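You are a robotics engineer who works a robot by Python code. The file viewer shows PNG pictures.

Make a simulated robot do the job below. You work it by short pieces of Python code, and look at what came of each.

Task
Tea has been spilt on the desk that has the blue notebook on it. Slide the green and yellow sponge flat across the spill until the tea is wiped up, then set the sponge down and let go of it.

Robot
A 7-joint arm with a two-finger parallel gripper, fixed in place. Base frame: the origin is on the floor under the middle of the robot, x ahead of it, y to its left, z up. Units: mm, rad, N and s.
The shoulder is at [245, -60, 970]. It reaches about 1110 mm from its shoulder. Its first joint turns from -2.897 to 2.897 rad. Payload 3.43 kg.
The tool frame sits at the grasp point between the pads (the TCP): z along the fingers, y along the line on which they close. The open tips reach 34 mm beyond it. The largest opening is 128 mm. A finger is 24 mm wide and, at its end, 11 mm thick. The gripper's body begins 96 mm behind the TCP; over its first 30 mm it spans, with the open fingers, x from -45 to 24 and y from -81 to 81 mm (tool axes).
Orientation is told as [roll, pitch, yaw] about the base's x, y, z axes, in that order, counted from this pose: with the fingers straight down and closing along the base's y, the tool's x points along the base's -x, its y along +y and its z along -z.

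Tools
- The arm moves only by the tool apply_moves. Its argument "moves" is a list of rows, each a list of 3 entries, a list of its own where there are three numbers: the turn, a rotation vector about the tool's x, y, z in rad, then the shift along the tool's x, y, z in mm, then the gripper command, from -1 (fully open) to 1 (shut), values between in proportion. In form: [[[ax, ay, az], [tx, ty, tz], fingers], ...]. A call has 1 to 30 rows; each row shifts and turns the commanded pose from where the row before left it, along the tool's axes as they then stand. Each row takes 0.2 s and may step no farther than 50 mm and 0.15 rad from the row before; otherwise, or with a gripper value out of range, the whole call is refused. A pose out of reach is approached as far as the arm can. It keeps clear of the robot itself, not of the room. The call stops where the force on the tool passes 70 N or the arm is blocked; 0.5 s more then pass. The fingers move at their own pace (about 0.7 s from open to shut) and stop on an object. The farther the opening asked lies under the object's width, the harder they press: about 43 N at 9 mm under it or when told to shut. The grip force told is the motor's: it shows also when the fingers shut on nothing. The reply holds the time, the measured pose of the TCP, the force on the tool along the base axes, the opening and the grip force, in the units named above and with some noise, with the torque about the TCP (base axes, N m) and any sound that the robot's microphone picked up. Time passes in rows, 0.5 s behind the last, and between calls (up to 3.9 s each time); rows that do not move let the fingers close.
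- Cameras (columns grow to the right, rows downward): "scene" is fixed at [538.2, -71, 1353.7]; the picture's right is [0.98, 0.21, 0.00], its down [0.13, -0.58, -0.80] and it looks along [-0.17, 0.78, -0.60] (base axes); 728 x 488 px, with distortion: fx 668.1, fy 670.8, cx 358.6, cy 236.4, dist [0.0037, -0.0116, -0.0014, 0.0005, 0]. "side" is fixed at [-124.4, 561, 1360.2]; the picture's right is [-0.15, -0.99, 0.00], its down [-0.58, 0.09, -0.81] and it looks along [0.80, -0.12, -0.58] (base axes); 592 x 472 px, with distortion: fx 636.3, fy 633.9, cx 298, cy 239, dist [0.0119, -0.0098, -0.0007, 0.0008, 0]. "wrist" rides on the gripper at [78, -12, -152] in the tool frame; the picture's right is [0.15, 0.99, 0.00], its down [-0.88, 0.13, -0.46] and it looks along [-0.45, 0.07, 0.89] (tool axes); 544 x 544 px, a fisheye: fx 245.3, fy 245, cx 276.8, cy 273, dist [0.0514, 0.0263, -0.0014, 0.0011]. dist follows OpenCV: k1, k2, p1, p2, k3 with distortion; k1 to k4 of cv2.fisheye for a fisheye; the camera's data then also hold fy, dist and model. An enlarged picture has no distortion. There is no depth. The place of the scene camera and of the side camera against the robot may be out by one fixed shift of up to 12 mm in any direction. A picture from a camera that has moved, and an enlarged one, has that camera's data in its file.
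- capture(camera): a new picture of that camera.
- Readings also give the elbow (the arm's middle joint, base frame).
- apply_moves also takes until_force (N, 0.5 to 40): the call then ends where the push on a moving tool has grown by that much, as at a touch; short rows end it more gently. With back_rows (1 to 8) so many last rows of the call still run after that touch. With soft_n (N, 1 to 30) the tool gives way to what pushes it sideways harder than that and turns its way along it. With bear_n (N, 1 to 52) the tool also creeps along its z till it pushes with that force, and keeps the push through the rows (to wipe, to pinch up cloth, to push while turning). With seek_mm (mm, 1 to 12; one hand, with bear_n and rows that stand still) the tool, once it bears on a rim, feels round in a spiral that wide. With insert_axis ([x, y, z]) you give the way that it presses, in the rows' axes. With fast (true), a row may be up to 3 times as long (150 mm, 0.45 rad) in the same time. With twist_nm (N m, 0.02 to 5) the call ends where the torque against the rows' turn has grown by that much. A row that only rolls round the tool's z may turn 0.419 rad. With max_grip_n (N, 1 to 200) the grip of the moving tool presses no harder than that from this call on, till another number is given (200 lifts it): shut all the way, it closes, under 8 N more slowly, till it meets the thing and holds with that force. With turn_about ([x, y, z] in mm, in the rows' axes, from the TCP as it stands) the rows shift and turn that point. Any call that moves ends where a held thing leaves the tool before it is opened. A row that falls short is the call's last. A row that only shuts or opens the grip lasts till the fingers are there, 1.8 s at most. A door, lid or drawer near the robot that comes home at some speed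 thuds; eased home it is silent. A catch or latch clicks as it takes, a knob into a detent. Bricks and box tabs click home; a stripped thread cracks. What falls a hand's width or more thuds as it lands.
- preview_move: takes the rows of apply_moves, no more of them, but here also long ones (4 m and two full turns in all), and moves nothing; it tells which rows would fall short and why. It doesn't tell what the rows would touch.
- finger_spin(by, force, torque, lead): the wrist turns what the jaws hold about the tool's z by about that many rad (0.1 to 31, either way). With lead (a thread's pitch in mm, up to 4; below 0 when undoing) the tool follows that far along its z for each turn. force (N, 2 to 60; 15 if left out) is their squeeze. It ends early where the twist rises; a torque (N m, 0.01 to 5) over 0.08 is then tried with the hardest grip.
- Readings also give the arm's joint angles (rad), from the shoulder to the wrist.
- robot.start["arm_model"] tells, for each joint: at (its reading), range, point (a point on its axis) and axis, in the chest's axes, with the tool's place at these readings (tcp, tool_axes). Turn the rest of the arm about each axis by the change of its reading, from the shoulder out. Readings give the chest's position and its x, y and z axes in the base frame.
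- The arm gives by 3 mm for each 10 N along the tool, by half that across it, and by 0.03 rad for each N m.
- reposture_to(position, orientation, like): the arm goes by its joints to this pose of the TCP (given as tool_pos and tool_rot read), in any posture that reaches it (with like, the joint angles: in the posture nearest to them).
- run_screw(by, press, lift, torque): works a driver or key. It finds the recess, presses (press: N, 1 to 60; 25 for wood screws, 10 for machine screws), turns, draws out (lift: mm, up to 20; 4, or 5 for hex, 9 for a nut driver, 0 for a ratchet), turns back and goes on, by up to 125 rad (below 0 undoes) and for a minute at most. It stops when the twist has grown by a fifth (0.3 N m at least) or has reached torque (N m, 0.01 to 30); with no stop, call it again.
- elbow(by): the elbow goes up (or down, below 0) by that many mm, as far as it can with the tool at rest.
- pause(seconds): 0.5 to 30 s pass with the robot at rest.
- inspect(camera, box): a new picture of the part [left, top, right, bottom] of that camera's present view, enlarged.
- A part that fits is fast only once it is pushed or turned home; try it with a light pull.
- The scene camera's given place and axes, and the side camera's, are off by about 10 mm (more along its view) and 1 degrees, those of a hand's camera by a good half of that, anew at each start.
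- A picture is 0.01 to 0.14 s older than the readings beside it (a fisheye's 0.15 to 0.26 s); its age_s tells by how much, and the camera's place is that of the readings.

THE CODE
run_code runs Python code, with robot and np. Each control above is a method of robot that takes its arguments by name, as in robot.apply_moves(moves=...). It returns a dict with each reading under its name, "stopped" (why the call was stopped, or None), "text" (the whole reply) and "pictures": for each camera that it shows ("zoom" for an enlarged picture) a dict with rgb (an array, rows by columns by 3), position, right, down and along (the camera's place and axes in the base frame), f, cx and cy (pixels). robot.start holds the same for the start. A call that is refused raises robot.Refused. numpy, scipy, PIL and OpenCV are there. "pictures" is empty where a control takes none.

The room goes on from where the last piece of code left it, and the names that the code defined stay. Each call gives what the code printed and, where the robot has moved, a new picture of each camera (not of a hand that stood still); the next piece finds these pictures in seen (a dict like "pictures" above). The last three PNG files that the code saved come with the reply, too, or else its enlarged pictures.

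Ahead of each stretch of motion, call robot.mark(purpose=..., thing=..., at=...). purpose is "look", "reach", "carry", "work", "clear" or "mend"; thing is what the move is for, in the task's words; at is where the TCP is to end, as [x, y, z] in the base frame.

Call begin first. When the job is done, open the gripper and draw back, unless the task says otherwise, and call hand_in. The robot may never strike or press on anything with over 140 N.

Request:
begin()

```text
The code runs in /workdir/runs/start0.
time: 0.0
tool_pos: [281.2, 380.5, 1054.2]
tool_rot: [0.0, 0.003, -0.001]
contact_force: [0.4, -1.0, 0.0]
wrist_torque: [0.0, -0.03, 0.01]
width: 127.8
grasp_force: 0.0
joint angles: [-1.51, 0.021, 0.026, 1.941, 0.035, 1.178, 1.504]
elbow: [248.0, -6.9, 1425.7]
chest position: [257.9, -0.1, 966.3]
chest axes: [[0.9999, 0.0, -0.0136], [0.0, 1.0, 0.0], [0.0136, 0.0, 0.9999]]
at 0 s; pictures: scene, wrist, side
```

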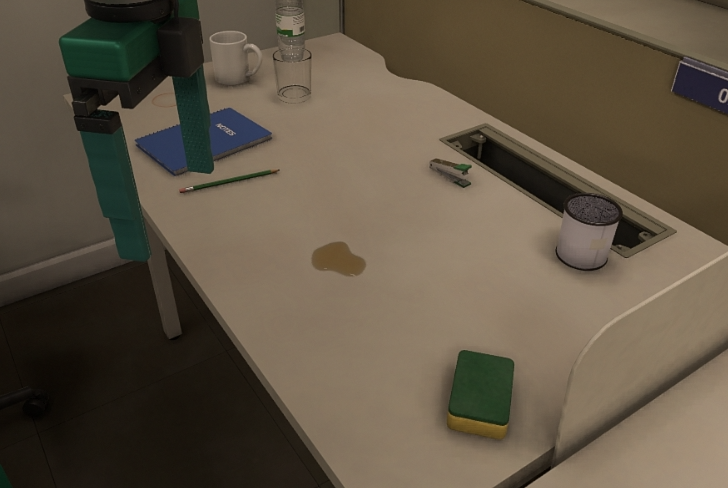

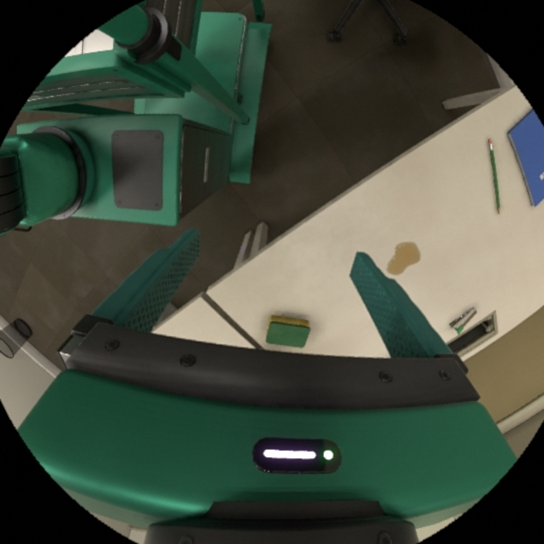

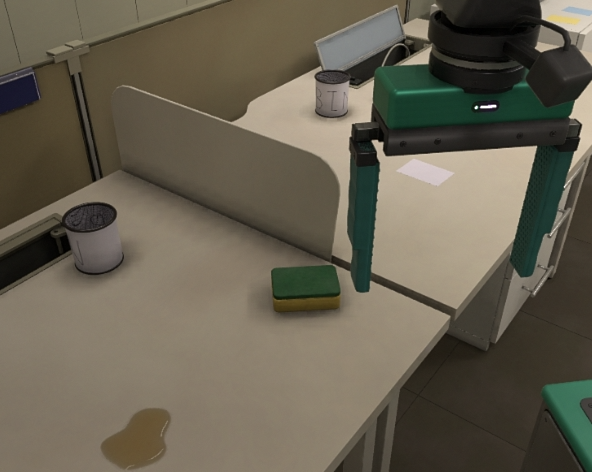

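```python
import json
print(robot.start.keys())
for k,v in robot.start.items():
    if k!='pictures': print(k, v)
for k,p in robot.start['pictures'].items():
    print(k, {a:(b if a!='rgb' else b.shape) for a,b in p.items()})
from PIL import Image
z1=robot.inspect(camera='scene', box=[420,330,550,460])
z2=robot.inspect(camera='side', box=[250,235,360,335])
z3=robot.inspect(camera='scene', box=[280,205,400,310])
for z in (z1,z2,z3):
    print({a:(b if a!='rgb' else b.shape) for a,b in z['pictures']['zoom'].items()})
```

```text
dict_keys(['stopped', 'text', 'time', 'tool_pos', 'tool_rot', 'contact_force', 'wrist_torque', 'width', 'grasp_force', 'joint angles', 'elbow', 'chest position', 'chest axes', 'pictures', 'arm_model'])
stopped None
text time: 0.0
tool_pos: [281.2, 380.5, 1054.2]
tool_rot: [0.0, 0.003, -0.001]
contact_force: [0.4, -1.0, 0.0]
wrist_torque: [0.0, -0.03, 0.01]
width: 127.8
grasp_force: 0.0
joint angles: [-1.51, 0.021, 0.026, 1.941, 0.035, 1.178, 1.504]
elbow: [248.0, -6.9, 1425.7]
chest position: [257.9, -0.1, 966.3]
chest axes: [[0.9999, 0.0, -0.0136], [0.0, 1.0, 0.0], [0.0136, 0.0, 0.9999]]
time 0.0
tool_pos [281.2, 380.5, 1054.2]
tool_rot [0.0, 0.003, -0.001]
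contact_force [0.4, -1.0, 0.0]
wrist_torque [0.0, -0.03, 0.01]
width 127.8
grasp_force 0.0
joint angles [-1.51, 0.021, 0.026, 1.941, 0.035, 1.178, 1.504]
elbow [248.0, -6.9, 1425.7]
chest position [257.9, -0.1, 966.3]
chest axes [[0.9999, 0.0, -0.0136], [0.0, 1.0, 0.0], [0.0136, 0.0, 0.9999]]
arm_model {'at': [-1.51058, 0.02129, 0.02618, 1.94028, 0.03403, 1.17862, 1.50517], 'range': [[-2.86234, 2.86234], [-1.46608, 2.05949], [-2.56563, 2.56563], [0.03491, 2.56563], [-1.46608, 1.46608], [-2.00713, 2.00713], [-3.00197, 3.00197]], 'point': [[-11.2, -60.0, -146.5], [-13.2, -60.0, 3.5], [-14.9, -57.1, 140.2], [-17.5, -9.0, 458.3], [-5.8, 300.6, 375.6], [0.3, 380.2, 342.8], [2.1, 380.2, 272.9]], 'axis': [[0.0136, 0.0, -0.9999], [-0.9981, 0.0602, -0.0136], [-0.0123, 0.0213, 0.9997], [-0.9993, 0.0341, -0.0131], [-0.0009, -0.3806, -0.9247], [-0.9975, 0.0655, -0.026], [0.0261, 0.0007, -0.9997]], 'slides': [False, False, False, False, False, False, False], 'tcp': [6.8, 380.3, 91.9], 'tool_axes': [[-0.9997, 0.0, -0.0261], [0.0, 1.0, 0.0007], [0.0261, 0.0007, -0.9997]]}
scene {'position': array([ 538.2,  -71. , 1353.7]), 'right': array([0.9766, 0.215 , 0.    ]), 'down': array([ 0.1282, -0.5824, -0.8027]), 'along': array([-0.1726,  0.7839, -0.5964]), 'f': 668.1, 'cx': 358.6, 'cy': 236.4, 'fy': 670.8, 'dist': array([ 0.0037, -0.0116, -0.0014,  0.0005,  0.    ]), 'model': 'radial', 'age_s': 0.047, 'rgb': (488, 728, 3)}
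wrist {'position': array([ 203.7,  369.9, 1207.4]), 'right': array([-1.485e-01,  9.889e-01, -5.000e-04]), 'down': array([0.8802, 0.1324, 0.4556]), 'along': array([ 0.4506,  0.0672, -0.8902]), 'f': 245.3, 'cx': 276.8, 'cy': 273.0, 'fy': 245.0, 'dist': array([ 0.0514,  0.0263, -0.0014,  0.0011]), 'model': 'fisheye', 'age_s': 0.241, 'rgb': (544, 544, 3)}
side {'position': array([-124.4,  561. , 1360.2]), 'right': array([-0.1462, -0.9893,  0.    ]), 'down': array([-0.5774,  0.0853, -0.812 ]), 'along': array([ 0.8033, -0.1187, -0.5837]), 'f': 636.3, 'cx': 298.0, 'cy': 239.0, 'fy': 633.9, 'dist': array([ 0.0119, -0.0098, -0.0007,  0.0008,  0.    ]), 'model': 'radial', 'age_s': 0.049, 'rgb': (472, 592, 3)}
{'position': array([ 538.2,  -71. , 1353.7]), 'right': array([0.9766, 0.215 , 0.    ]), 'down': array([ 0.1282, -0.5824, -0.8027]), 'along': array([-0.1726,  0.7839, -0.5964]), 'f': 2500.2, 'cx': -109.1, 'cy': -349.1, 'age_s': 0.047, 'rgb': (485, 728, 3)}
{'position': array([-124.4,  561. , 1360.2]), 'right': array([-0.1462, -0.9893,  0.    ]), 'down': array([-0.5774,  0.0853, -0.812 ]), 'along': array([ 0.8033, -0.1187, -0.5837]), 'f': 3019.9, 'cx': 262.7, 'cy': 18.8, 'age_s': 0.049, 'rgb': (476, 592, 3)}
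{'position': array([ 538.2,  -71. , 1353.7]), 'right': array([0.9766, 0.215 , 0.    ]), 'down': array([ 0.1282, -0.5824, -0.8027]), 'along': array([-0.1726,  0.7839, -0.5964]), 'f': 3098.4, 'cx': 450.1, 'cy': 144.9, 'age_s': 0.047, 'rgb': (485, 728, 3)}
at 0 s; pictures: 002_zoom.png, 003_zoom.png, 004_zoom.png
```

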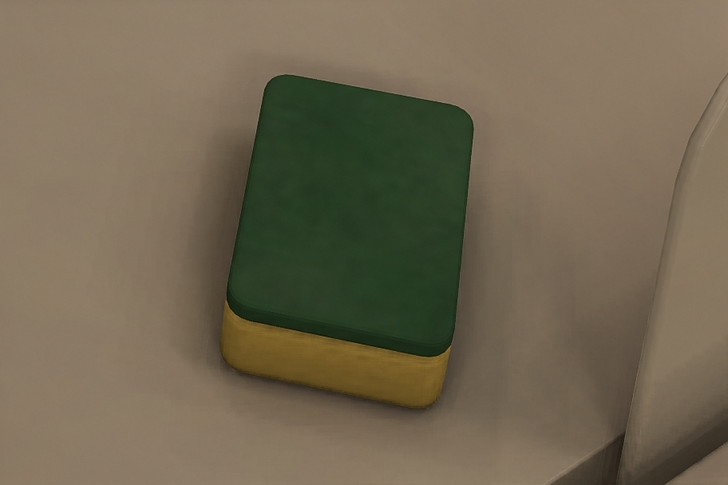

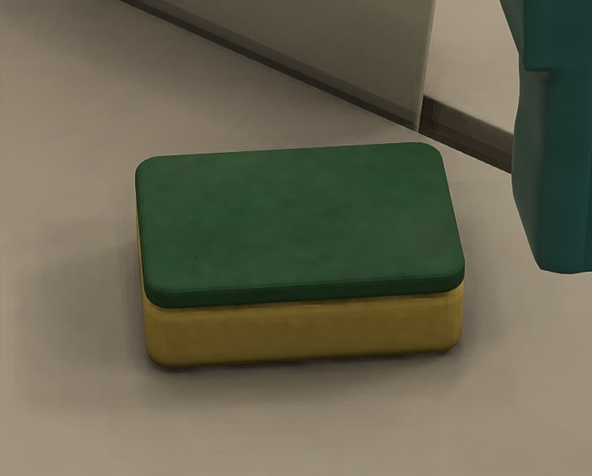

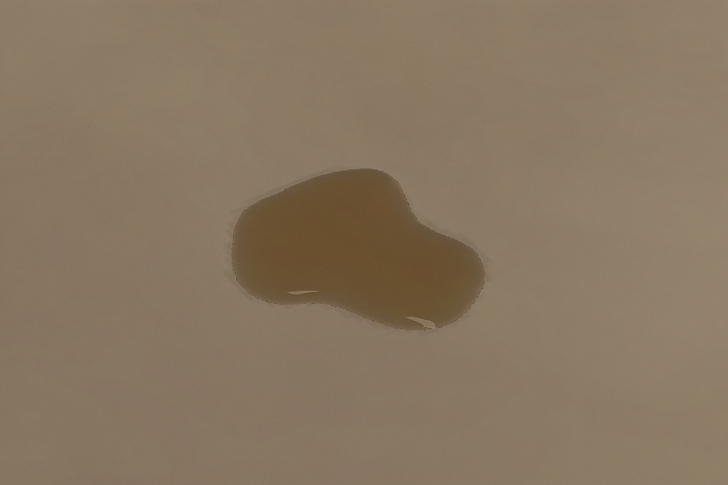

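```python
import cv2
from scipy.spatial.transform import Rotation as Rot
def ray(p,u,v):
    fx=p['f']; fy=p.get('fy',fx)
    K=np.array([[fx,0,p['cx']],[0,fy,p['cy']],[0,0,1.]])
    pt=np.array([[[u,v]]],float)
    if p.get('model')=='fisheye':
        x,y=cv2.fisheye.undistortPoints(pt,K,np.array(p['dist'],float))[0,0]
    elif 'dist' in p:
        x,y=cv2.undistortPoints(pt,K,np.array(p['dist'],float))[0,0]
    else:
        x,y=(u-p['cx'])/fx,(v-p['cy'])/fy
    d=x*np.array(p['right'])+y*np.array(p['down'])+np.array(p['along'])
    return np.array(p['position'],float), d/np.linalg.norm(d)
def proj(p,P):
    q=np.array(P,float)-p['position']
    c=np.array([[[q@p['right'],q@p['down'],q@p['along']]]])
    fx=p['f']; fy=p.get('fy',fx)
    K=np.array([[fx,0,p['cx']],[0,fy,p['cy']],[0,0,1.]])
    if p.get('model')=='fisheye':
        return cv2.fisheye.projectPoints(c,np.zeros(3),np.zeros(3),K,np.array(p['dist'],float))[0][0,0]
    return cv2.projectPoints(c,np.zeros(3),np.zeros(3),K,np.array(p.get('dist',np.zeros(5)),float))[0][0,0]
def tri(*rs):
    A=np.zeros((3,3));b=np.zeros(3)
    for o,d in rs:
        M=np.eye(3)-np.outer(d,d);A+=M;b+=M@o
    P=np.linalg.solve(A,b)
    return P.round(1),[round(float(np.linalg.norm(np.cross(P-o,d))),1) for o,d in rs]
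def onz(r,z):
    o,d=r; return o+d*(z-o[2])/d[2]
Z1=z1['pictures']['zoom'];Z2=z2['pictures']['zoom'];Z3=z3['pictures']['zoom']
S=robot.start['pictures']
for a,b in [((269,71),(143,294)),((477,108),(133,158)),((451,348),(438,140)),((224,305),(468,275))]:
    print(tri(ray(Z1,*a),ray(Z2,*b)))
print('bottom',tri(ray(Z1,218,368),ray(Z2,462,350)))
print('spill',tri(ray(S['scene'],338,259),ray(S['side'],138,440)), tri(ray(S['scene'],338,259),ray(S['side'],138,440),ray(S['wrist'],404,257)))
z4=robot.inspect(camera='wrist', box=[230,270,350,390])
z5=robot.inspect(camera='wrist', box=[350,200,470,320])
z6=robot.inspect(camera='side', box=[80,380,200,472])
Z4,Z5,Z6=[z['pictures']['zoom'] for z in (z4,z5,z6)]
```

```text
(array([537.5, 496. , 780.9]), [3.6, 3.6])
(array([601.2, 492.3, 781.7]), [2.7, 2.7])
(array([596.7, 398. , 782.1]), [2.2, 2.2])
(array([533.4, 401. , 780.7]), [2.7, 2.7])
bottom (array([533.8, 401.6, 751.2]), [2.5, 2.5])
spill (array([347.8, 671.3, 748.7]), [5.5, 5.5]) (array([350.2, 671.4, 749.8]), [7.6, 3.8, 4.7])
at 0 s; pictures: 005_zoom.png, 006_zoom.png, 007_zoom.png
```

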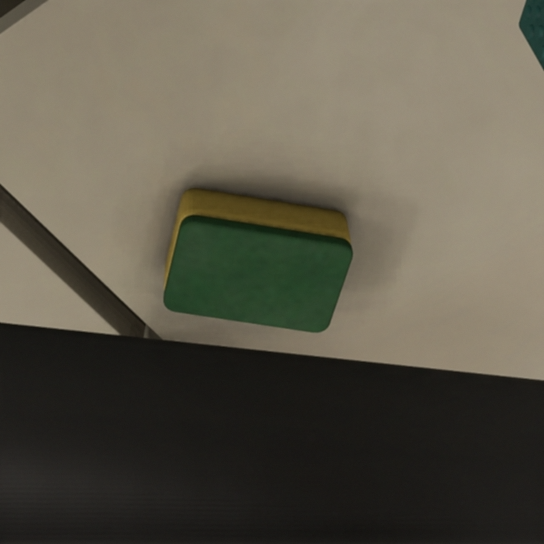

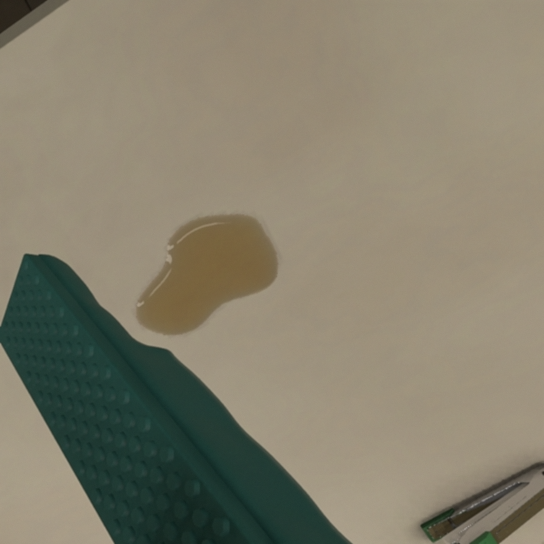

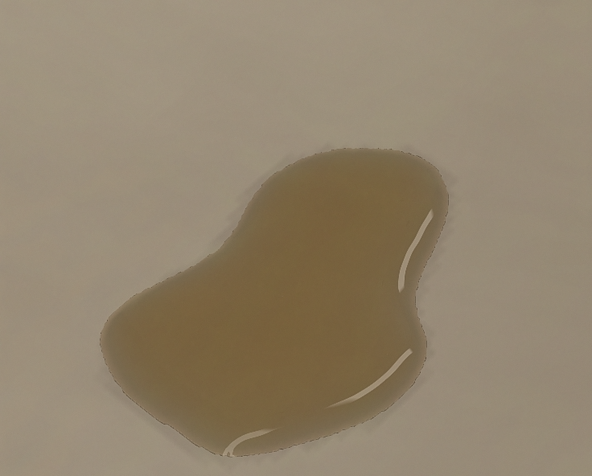

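```python
def spill_outline(Z,z=750):
    im=Z['rgb'].astype(float)
    ratio=im[...,2]/(im[...,0]+1)
    m=((ratio<0.6)&(im[...,0]>70)&(im[...,0]>im[...,1])).astype(np.uint8)
    m=cv2.morphologyEx(m,cv2.MORPH_CLOSE,np.ones((7,7),np.uint8))
    cs,_=cv2.findContours(m,cv2.RETR_EXTERNAL,cv2.CHAIN_APPROX_NONE)
    c=max(cs,key=cv2.contourArea)[::6,0]
    return np.array([onz(ray(Z,*map(float,q)),z) for q in c])
outs=[spill_outline(Z) for Z in (Z3,Z5,Z6)]
for o in outs: print(o.min(0).round(),o.max(0).round(),o.mean(0).round())
for q in [(181,214),(355,240),(328,335),(161,306)]: print('wrist sponge',onz(ray(Z4,*q),781).round(1))
# top-down orthophoto
def ortho(p,z=750,x0=0,x1=900,y0=150,y1=1150,s=1.25):
    xs=np.arange(x0,x1,s); ys=np.arange(y1,y0,-s)
    X,Y=np.meshgrid(xs,ys)
    q=np.stack([X,Y,np.full_like(X,z)],-1).reshape(-1,3)-p['position']
    c=np.stack([q@p['right'],q@p['down'],q@p['along']],-1)[:,None,:]
    fx=p['f']; fy=p.get('fy',fx)
    K=np.array([[fx,0,p['cx']],[0,fy,p['cy']],[0,0,1.]])
    if p.get('model')=='fisheye':
        uv=cv2.fisheye.projectPoints(c,np.zeros(3),np.zeros(3),K,np.array(p['dist'],float))[0]
    else:
        uv=cv2.projectPoints(c,np.zeros(3),np.zeros(3),K,np.array(p.get('dist',np.zeros(5)),float))[0]
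    uv=uv.reshape(*X.shape,2).astype(np.float32)
    im=cv2.remap(p['rgb'],uv[...,0],uv[...,1],cv2.INTER_LINEAR)
    im=np.ascontiguousarray(im)
    for x in range(int(np.ceil(x0/100)*100),x1,100):
        cv2.line(im,(int((x-x0)/s),0),(int((x-x0)/s),im.shape[0]),(255,255,0),1); cv2.putText(im,str(x),(int((x-x0)/s)+2,12),0,0.4,(255,255,0))
    for y in range(int(np.ceil(y0/100)*100),y1,100):
        cv2.line(im,(0,int((y1-y)/s)),(im.shape[1],int((y1-y)/s)),(255,255,0),1); cv2.putText(im,str(y),(2,int((y1-y)/s)-2),0,0.4,(255,255,0))
    return im
Image.fromarray(ortho(S['scene'])).save('o1.png')
Image.fromarray(ortho(S['side'])).save('o2.png')
Image.fromarray(ortho(S['wrist'])).save('o3.png')
```

```text
[307. 629. 750.] [388. 704. 750.] [348. 660. 750.]
[323. 645. 750.] [397. 714. 750.] [358. 675. 750.]
[318. 642. 750.] [394. 713. 750.] [354. 673. 750.]
wrist sponge [539.3 404.4 781. ]
wrist sponge [542.7 498.5 781. ]
wrist sponge [611.5 497.9 781. ]
wrist sponge [604.1 402.1 781. ]
at 0 s; pictures: o1.png, o2.png, o3.png
```

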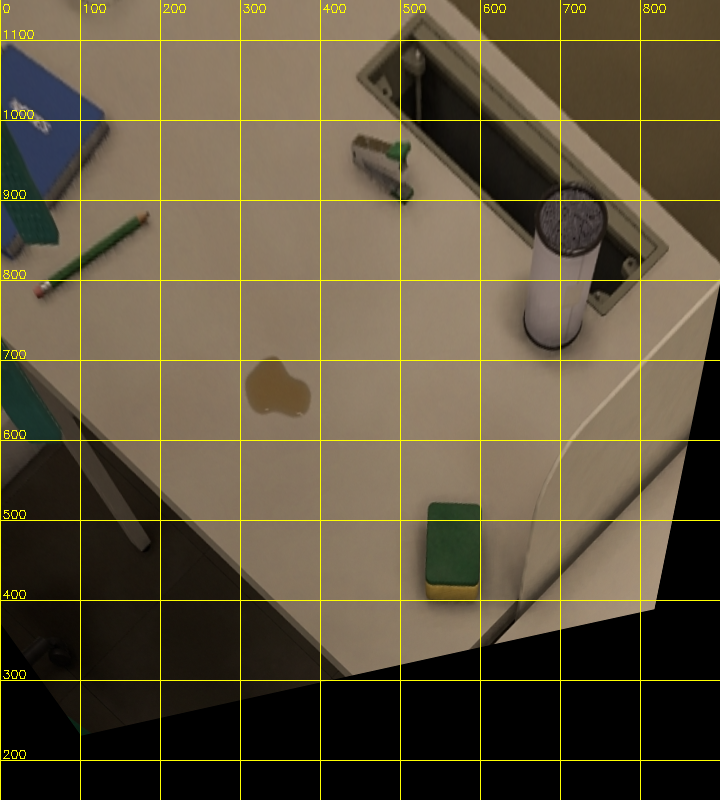

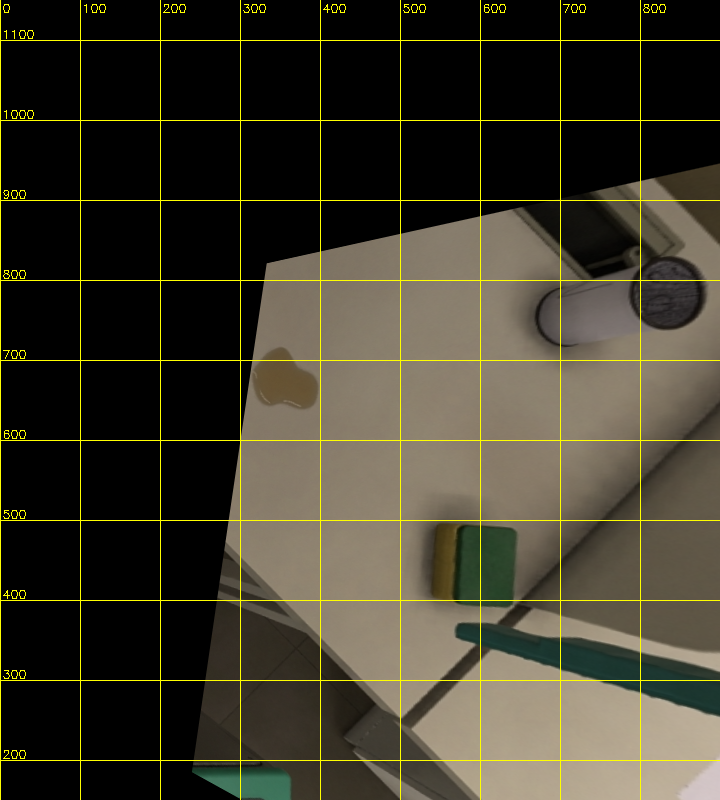

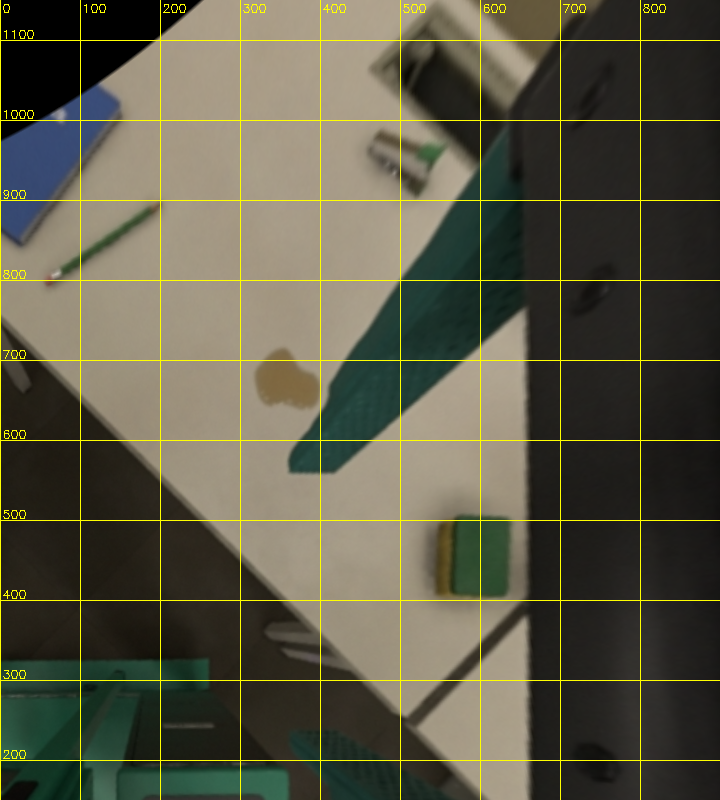

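```python
print('divider foot',tri(ray(S['scene'],552,466),ray(S['side'],331,262)))
print('divider shoulder',tri(ray(S['scene'],590,340),ray(S['side'],325,163)))
R0=np.diag([-1.,1,-1])
def Rof(rpy): return Rot.from_euler('xyz',rpy).as_matrix()@R0
def rows_from(p0,R_0,poses,grips):
    rows=[];p=np.array(p0,float);R=R_0
    for (q,Rq),g in zip(poses,grips):
        rv=Rot.from_matrix(R.T@Rq).as_rotvec()
        t=R.T@(np.array(q,float)-p)
        rows.append([rv.tolist(),t.tolist(),float(g)])
        p=np.array(q,float);R=Rq
    return rows
def ease(n):
    t=np.arange(1,n+1)/n
    return 0.5-0.5*np.cos(np.pi*t)
def bez(ctrl,s):
    pts=[np.array(c,float) for c in ctrl]
    while len(pts)>1: pts=[a*(1-s)+b*s for a,b in zip(pts[:-1],pts[1:])]
    return pts[0]
def curve(st,ctrl,rpy,n,g):
    p0=np.array(st['tool_pos']);Ra=Rof(st['tool_rot']);Rb=Rof(rpy)
    dv=Rot.from_matrix(Ra.T@Rb).as_rotvec()
    ss=np.linspace(0,1,400);P=np.array([bez([p0]+list(ctrl),s) for s in ss])
    L=np.r_[0,np.cumsum(np.linalg.norm(np.diff(P,axis=0),axis=1))];L/=L[-1]
    poses=[(bez([p0]+list(ctrl),np.interp(e,L,ss)),Ra@Rot.from_rotvec(dv*e).as_matrix()) for e in ease(n)]
    return rows_from(p0,Ra,poses,[g]*n)
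def brief(r):
    print({k:r.get(k) for k in ('time','stopped','tool_pos','tool_rot','contact_force','wrist_torque','width','grasp_force')})
st=robot.start
rows=curve(st,[(540,441,1010),(570,448,865)],[0,0,-0.05],14,-1)
print([round(np.linalg.norm(r[1])) for r in rows])
print(robot.preview_move(moves=rows)['text'])
```

```text
divider foot (array([650.5, 389.7, 740.9]), [6.0, 6.0])
divider shoulder (array([654.9, 403.3, 916.5]), [6.4, 6.4])
[5, 14, 22, 30, 35, 39, 42, 42, 39, 35, 30, 22, 14, 5]
every row is in reach
at 0 s; pictures: scene, wrist, side
```

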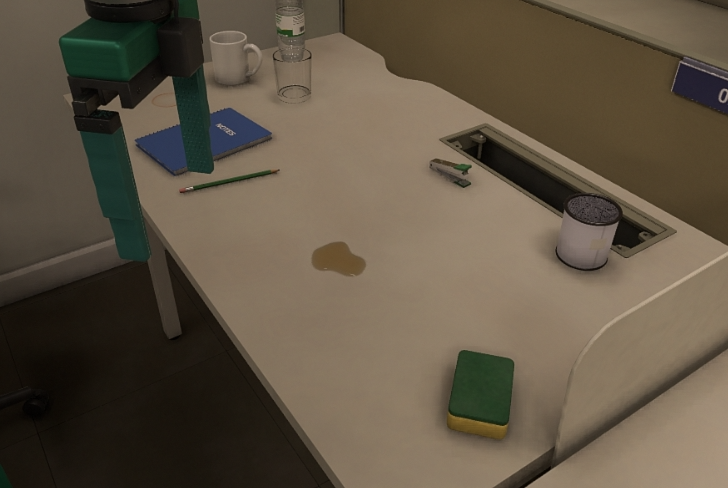

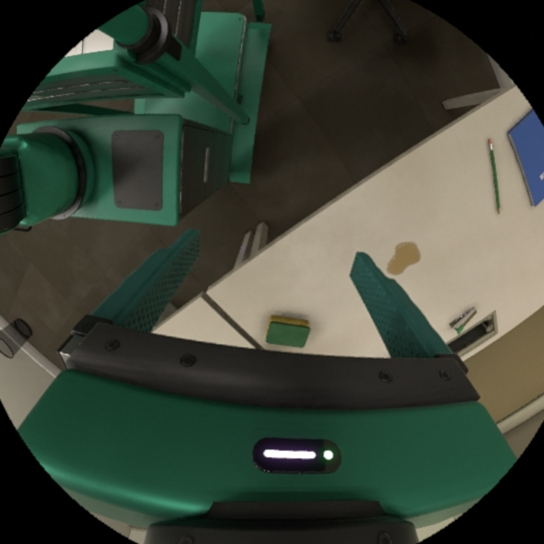

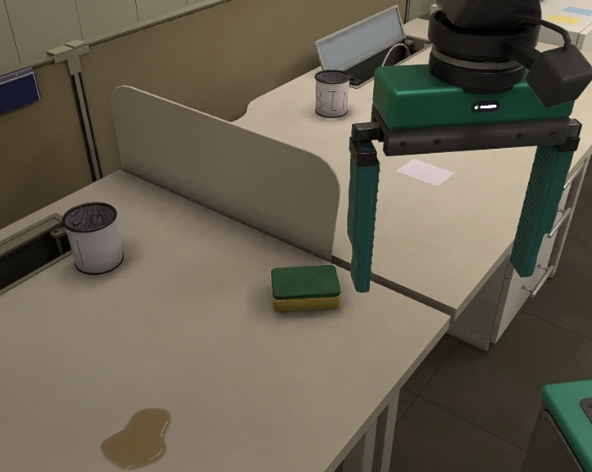

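```python
robot.mark(purpose='reach',thing='green and yellow sponge',at=[570,448,793])
r=robot.apply_moves(moves=rows);brief(r);print(r['text'])
```

```text
{'time': 3.8, 'stopped': None, 'tool_pos': [569.2, 447.3, 867.0], 'tool_rot': [0.001, 0.0, -0.051], 'contact_force': [-0.4, 0.0, 0.7], 'wrist_torque': [-0.02, 0.01, 0.03], 'width': 127.8, 'grasp_force': 0.1}
time: 3.8
tool_pos: [569.2, 447.3, 867.0]
tool_rot: [0.001, 0.0, -0.051]
contact_force: [-0.4, 0.0, 0.7]
wrist_torque: [-0.02, 0.01, 0.03]
width: 127.8
grasp_force: 0.1
joint angles: [-1.168, 0.51, -0.22, 1.756, -0.152, 0.871, 1.141]
elbow: [357.0, 172.8, 1347.2]
joints allow a turn about the tool's z of: [2.094, -4.538]
chest position: [257.8, -0.1, 966.3]
chest axes: [[0.9999, 0.0, -0.0136], [0.0, 1.0, 0.0], [0.0136, 0.0, 0.9999]]
at 4 s; pictures: scene, wrist, side
```

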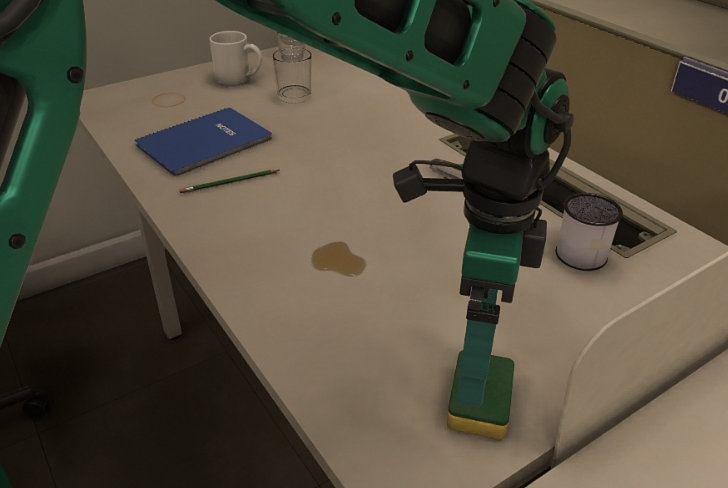

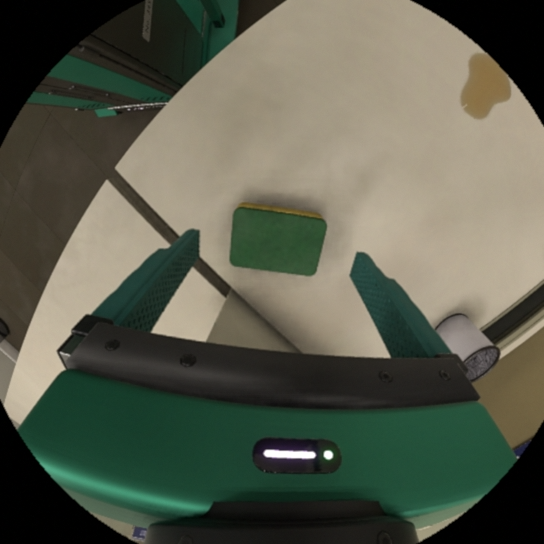

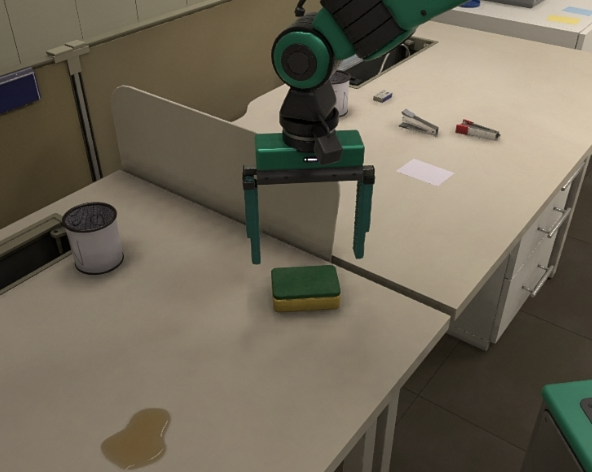

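```python
st=r; P1=dict(seen)
W1=robot.inspect(camera='wrist', box=[170,150,390,370])['pictures']['zoom']
D1=robot.inspect(camera='side', box=[235,215,385,330])['pictures']['zoom']
C1=robot.inspect(camera='scene', box=[420,330,550,460])['pictures']['zoom']
R=Rof(st['tool_rot']);p=np.array(st['tool_pos'])
tips=[p+R@np.array([x,y,34]) for y in (-64,-75,64,75) for x in (-12,12)]
for Z,n in ((W1,'w'),(D1,'d'),(C1,'c')):
    im=np.ascontiguousarray(Z['rgb']).copy()
    for t in tips:
        u=proj(Z,t);cv2.circle(im,(int(round(u[0])),int(round(u[1]))),2,(255,0,0),-1)
    Image.fromarray(im).save(n+'.png')
    print(n,[proj(Z,t).round().tolist() for t in tips])
```

```text
w [[87.0, 276.0], [87.0, 215.0], [58.0, 272.0], [56.0, 211.0], [415.0, 319.0], [433.0, 263.0], [442.0, 323.0], [461.0, 267.0]]
d [[456.0, 126.0], [467.0, 167.0], [486.0, 124.0], [498.0, 165.0], [95.0, 146.0], [99.0, 188.0], [64.0, 148.0], [67.0, 190.0]]
c [[408.0, 253.0], [317.0, 234.0], [403.0, 285.0], [311.0, 266.0], [452.0, -69.0], [372.0, -83.0], [455.0, -92.0], [377.0, -106.0]]
at 4 s; pictures: w.png, d.png, c.png
```

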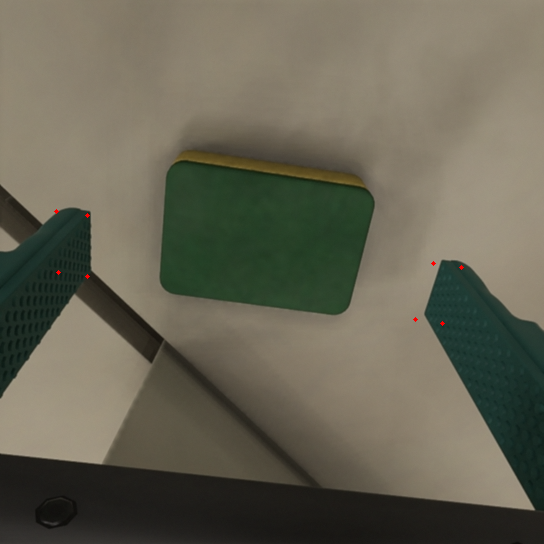

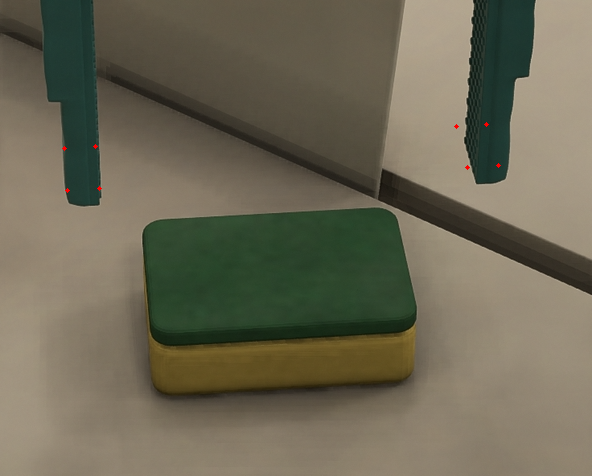

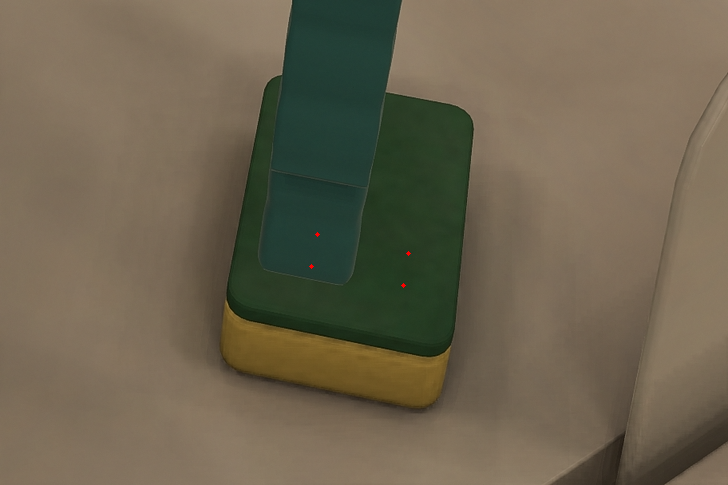

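```python
def crop(p,box,k=8):
    im=Image.fromarray(p['rgb']).crop(box)
    im=im.resize((im.width*k,im.height*k),Image.BICUBIC)
    return Image.fromarray(np.clip(np.array(im).astype(float)*1.7,0,255).astype(np.uint8))
def pair(a,b):
    im=Image.new('RGB',(a.width+b.width,max(a.height,b.height)));im.paste(a,(0,0));im.paste(b,(a.width,0));return im
pair(crop(S['scene'],(110,230,160,280)),crop(S['scene'],(175,140,225,190))).save('a.png')
pair(crop(S['side'],(340,255,390,305)),crop(S['side'],(500,240,550,290))).save('b.png')
pair(crop(P1['wrist'],(450,40,520,130),6),crop(P1['wrist'],(95,145,145,195),8)).save('c.png')
```

```text
at 4 s; pictures: a.png, b.png, c.png
```

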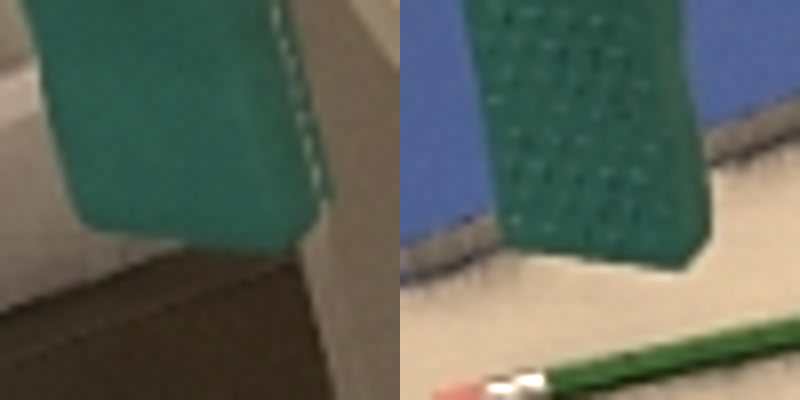

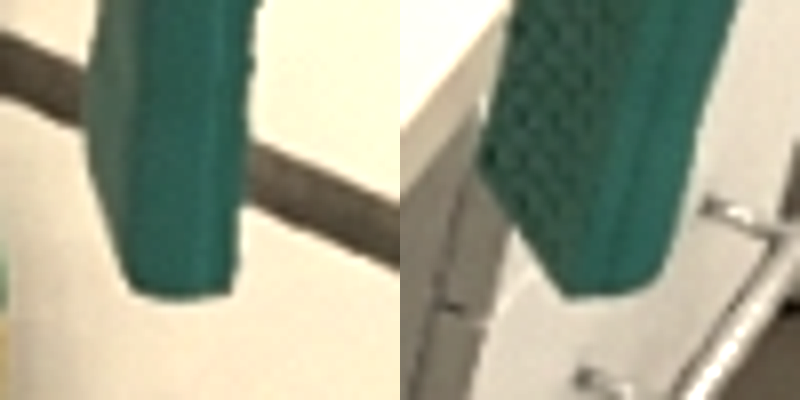

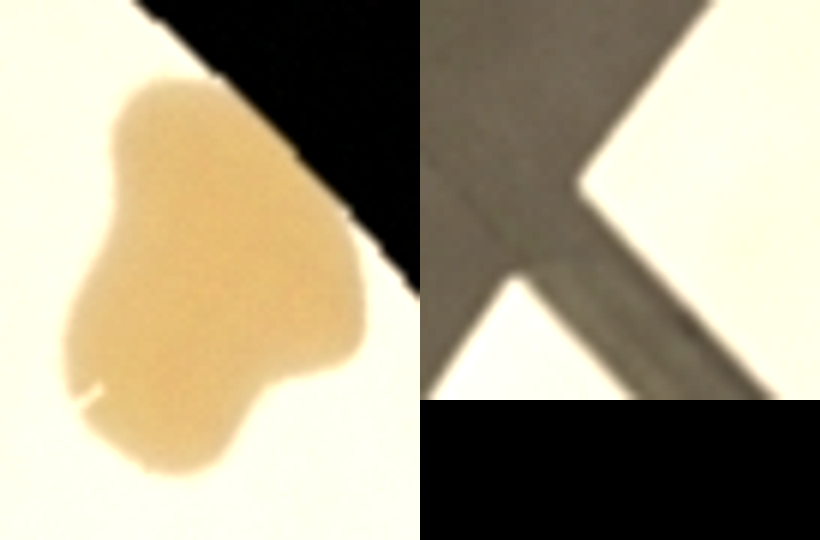

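```python
from scipy.optimize import least_squares
Ra,pa=Rof(robot.start['tool_rot']),np.array(robot.start['tool_pos'])
Rb,pb=Rof(st['tool_rot']),np.array(st['tool_pos'])
TA=lambda x,y:pa+Ra@np.array([x,y,34.]); TB=lambda x,y:pb+Rb@np.array([x,y,34.])
def corr(p,c,wrist=False):
    q=dict(p);B=np.stack([p['right'],p['down'],p['along']],1)
    B2=B@Rot.from_rotvec(c[3:]).as_matrix()
    q['position']=np.array(p['position'])+B@c[:3]
    q['right'],q['down'],q['along']=B2.T
    return q
def cen(Z):
    im=Z['rgb'].astype(float);m=((im[...,2]/(im[...,0]+1)<0.6)&(im[...,0]>70)&(im[...,0]>im[...,1])).astype(np.uint8)
    cs,_=cv2.findContours(cv2.morphologyEx(m,cv2.MORPH_CLOSE,np.ones((7,7),np.uint8)),cv2.RETR_EXTERNAL,cv2.CHAIN_APPROX_NONE)
    M=cv2.moments(max(cs,key=cv2.contourArea));return (M['m10']/M['m00'],M['m01']/M['m00'])
f8=lambda x0,y0,u,v:(x0+u/8-.5,y0+v/8-.5)
fixed=[(0,S['scene'],TA(0,-75),f8(110,230,187,243),1),(0,S['scene'],TA(0,64),f8(175,140,195,260),1),
 (0,C1,TB(0,-75),(304,278),3),
 (1,S['side'],TA(12,69.5),f8(340,255,181,298),1),(1,S['side'],TA(12,-69.5),f8(500,240,208,296),1),(1,S['side'],TA(-12,-64),f8(500,240,78,170),1),
 (1,D1,TB(12,69.5),(84,206),2.5),(1,D1,TB(12,-69.5),(491,183),2.5),
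 (2,W1,TB(12,-64),(90,211),2),(2,W1,TB(-12,-64),(91,272),2),(2,W1,TB(12,64),(442,260),2),(2,W1,TB(-12,64),(425,316),2)]
# corner order: (-,+),(+,+),(+,-),(-,-)
cor=[(0,Z1,[(269,71),(477,108),(451,348),(224,305)],4),(1,Z2,[(143,294),(133,158),(438,140),(468,275)],4),
     (2,Z4,[(355,242),(328,335),(161,307),(181,215)],3),(2,W1,[(378,190),(347,317),(159,292),(168,159)],2)]
sp=[(0,Z3,cen(Z3),4),(1,Z6,cen(Z6),4),(2,Z5,cen(Z5),3)]
dc=[(1,S['side'],(450,316),1.5),(2,S['wrist'],(205,291.5),1.5),(2,P1['wrist'],f8(95,145,155,182),1)]
def corners(x,dz=0):
    cx,cy,z,yaw,w,l=x[18:24];Rz=Rot.from_euler('z',yaw).as_matrix()
    return [np.array([cx,cy,z+dz])+Rz@np.array([a*w/2,b*l/2,0]) for a,b in ((-1,1),(1,1),(1,-1),(-1,-1))]
def res(x):
    C=x[:18].reshape(3,6);out=[]
    for i,p,P,uv,s in fixed: out+=list((proj(corr(p,C[i]),P)-uv)/s)
    for i,p,uvs,s in cor:
        for P,uv in zip(corners(x),uvs): out+=list((proj(corr(p,C[i]),P)-uv)/s)
    for i,p,uv,s in sp: out+=list((proj(corr(p,C[i]),x[24:27])-uv)/s)
    for i,p,uv,s in dc: out+=list((proj(corr(p,C[i]),[x[27],x[28],x[26]])-uv)/s)
    cb=corners(x,x[26]-x[20])
    out+=list((proj(corr(Z1,C[0]),(cb[2]+cb[3])/2)-(330,392))/5)[1:]
    out+=list((proj(corr(Z2,C[1]),(cb[0]+cb[3])/2)-(304,360))/5)[1:]
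    for i,(a,b) in enumerate(((9,.012),(9,.012),(3.5,.007))): out+=list(C[i,:3]/a)+list(C[i,3:]/b)
    return np.array(out)
x0=np.r_[np.zeros(18),571,448,781,-.05,64,95,352,670,750,500,255]
sol=least_squares(res,x0,x_scale=np.r_[[1,1,1,.001,.001,.001]*3,1,1,1,.01,1,1,1,1,1,1,1])
X=sol.x;np.set_printoptions(suppress=True,precision=3,linewidth=150)
print(X[:18].reshape(3,6));print(X[18:]);print(np.sqrt(np.diag(np.linalg.inv(sol.jac.T@sol.jac)))[18:]);print(sol.fun.round(1))
CC=X[:18].reshape(3,6)
```

```text
[[ 7.259  0.8   -4.274  0.005  0.011  0.007]
 [ 1.649 -1.36  12.644  0.004 -0.003 -0.003]
 [-1.657 -0.259  2.873 -0.008 -0.003  0.001]]
[580.088 448.037 781.374  -0.052  64.612  94.206 361.542 671.352 751.021 510.097 252.925]
[0.66  0.495 1.021 0.006 0.688 0.681 1.384 1.447 1.417 1.322 1.588]
[-0.5 -0.3  0.6  0.6  0.1 -0.1  0.5  0.3  0.7  0.4 -1.2 -0.5 -0.1 -0.6 -0.6 -0.4  0.3 -0.3 -0.1  0.1 -0.1 -0.4 -0.8 -0.1 -0.1  0.  -0.2  0.4  0.4
  0.4 -0.  -0.6  0.6  0.3  0.  -0.  -0.1  0.2 -0.   0.3  0.2  0.9 -0.9 -0.8 -0.1  0.1  0.4  0.6  0.7  0.3  0.4 -0.1 -0.   0.1 -0.4  0.1 -0.2 -0.6
  0.1 -0.3 -0.1 -0.2  0.6 -0.   0.8  0.4  0.1 -0.   0.2  0.7  0.8  0.1 -0.5  0.4  0.9  0.6  0.2 -0.2  1.4  0.4 -0.3 -0.2 -0.5 -0.1  0.8 -1.1 -0.4
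  0.1]
at 4 s; pictures: none, as the robot has not moved
```

```python
robot.mark(purpose='reach',thing='green and yellow sponge',at=[580,448,793])
rows=curve(st,[(580,448,840),(580.3,448,792.5)],[0,0,-0.052],6,-1)
rows+=[[[0,0,0],[0,0,0],-1]]+[[[0,0,0],[0,0,0],1]]*2
r=robot.apply_moves(moves=rows,max_grip_n=30);print(r['text']);st=r
```

```text
time: 9.4
tool_pos: [579.4, 448.1, 791.9]
tool_rot: [0.002, -0.005, -0.049]
contact_force: [-1.7, -1.2, 3.4]
mean force: [-0.09, -0.05, 1.24]
wrist_torque: [0.04, -0.03, 0.0]
width: 38.7
grasp_force: 18.5
joint angles: [-1.138, 0.62, -0.204, 1.782, -0.143, 0.735, 1.119]
elbow: [378.7, 205.8, 1318.5]
joints allow a turn about the tool's z of: [2.094, -4.538]
chest position: [257.8, -0.1, 966.3]
chest axes: [[0.9999, 0.0, -0.0137], [0.0, 1.0, 0.0], [0.0137, 0.0, 0.9999]]
at 9 s; pictures: scene, wrist, side
```

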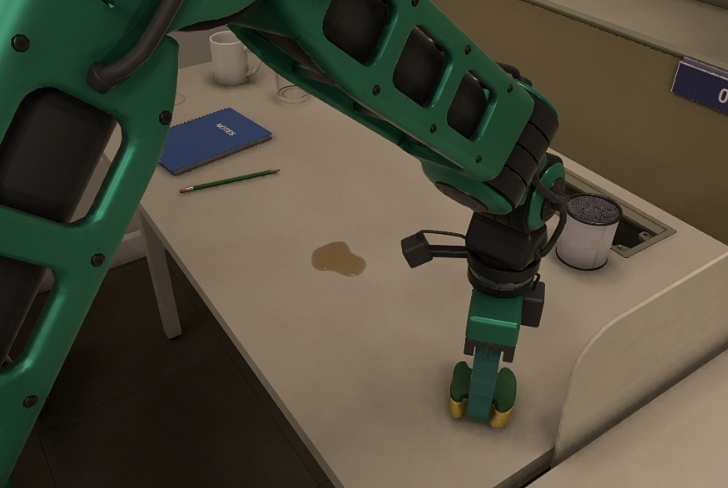

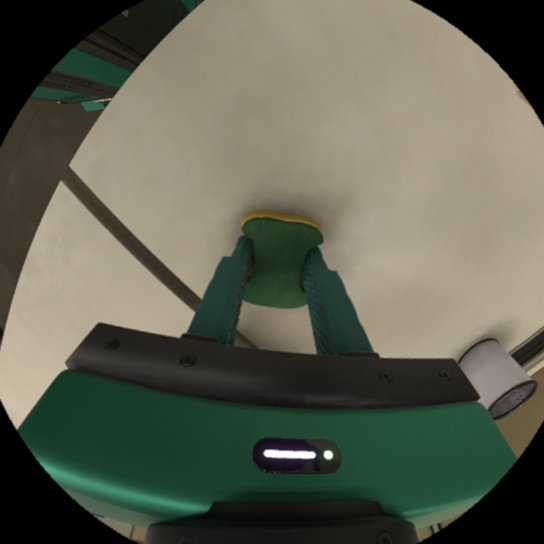

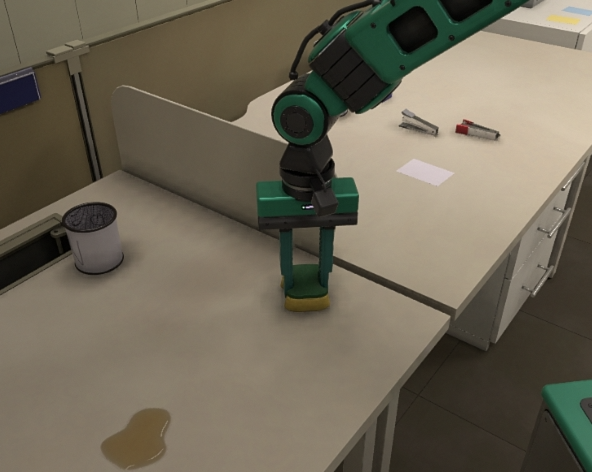

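```python
robot.inspect(camera='scene', box=[420,330,550,460])
robot.inspect(camera='side', box=[250,235,360,335])
q=robot.inspect(camera='wrist', box=[190,170,370,350]);print(q['text'])
```

```text
2.76 times; it has an f, cx and cy of its own
at 9 s; pictures: 017_zoom.png, 018_zoom.png, 019_zoom.png
```

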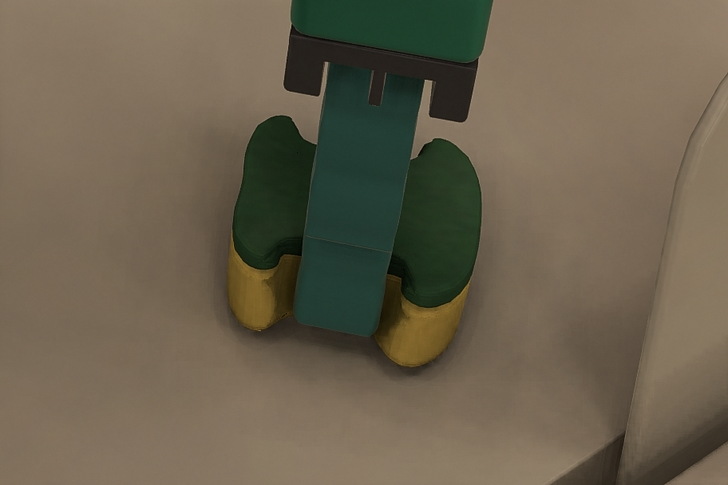

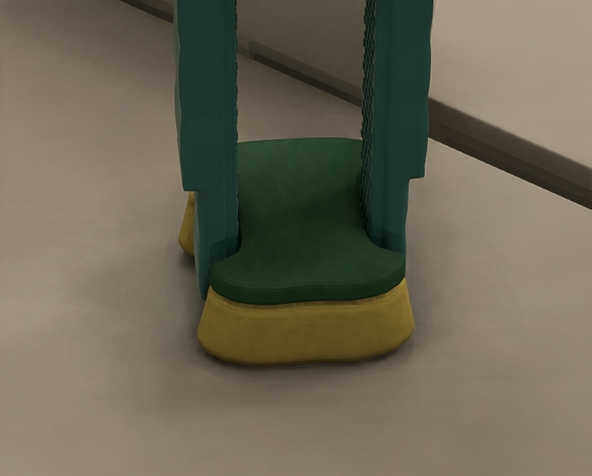

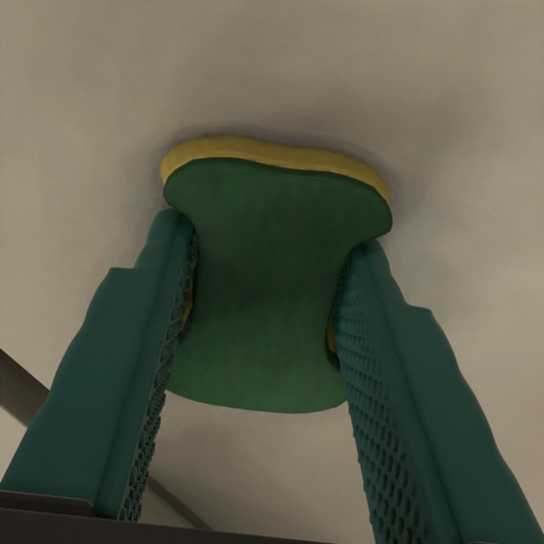

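```python
robot.mark(purpose='mend',thing='green and yellow sponge',at=[580,448,792])
G=1-2*74/128
r=robot.apply_moves(moves=[[[0,0,0],[0,0,0],G]]*2);print(r['text']);st=r
robot.inspect(camera='scene', box=[420,330,550,460])
robot.inspect(camera='side', box=[250,235,360,335])
q=robot.inspect(camera='wrist', box=[190,170,370,350])
```

```text
time: 10.4
tool_pos: [579.0, 448.3, 790.4]
tool_rot: [0.002, -0.003, -0.049]
contact_force: [-0.3, 0.2, 0.5]
mean force: [0.01, 0.14, 2.03]
wrist_torque: [-0.04, -0.01, 0.01]
width: 75.0
grasp_force: 5.7
joint angles: [-1.138, 0.621, -0.202, 1.78, -0.143, 0.735, 1.119]
elbow: [380.1, 205.6, 1315.9]
joints allow a turn about the tool's z of: [2.094, -4.538]
chest position: [257.9, -0.1, 966.3]
chest axes: [[0.9999, 0.0, -0.0137], [0.0, 1.0, 0.0], [0.0137, 0.0, 0.9999]]
at 10 s; pictures: scene, wrist, side, 021_zoom.png, 022_zoom.png, 023_zoom.png
```

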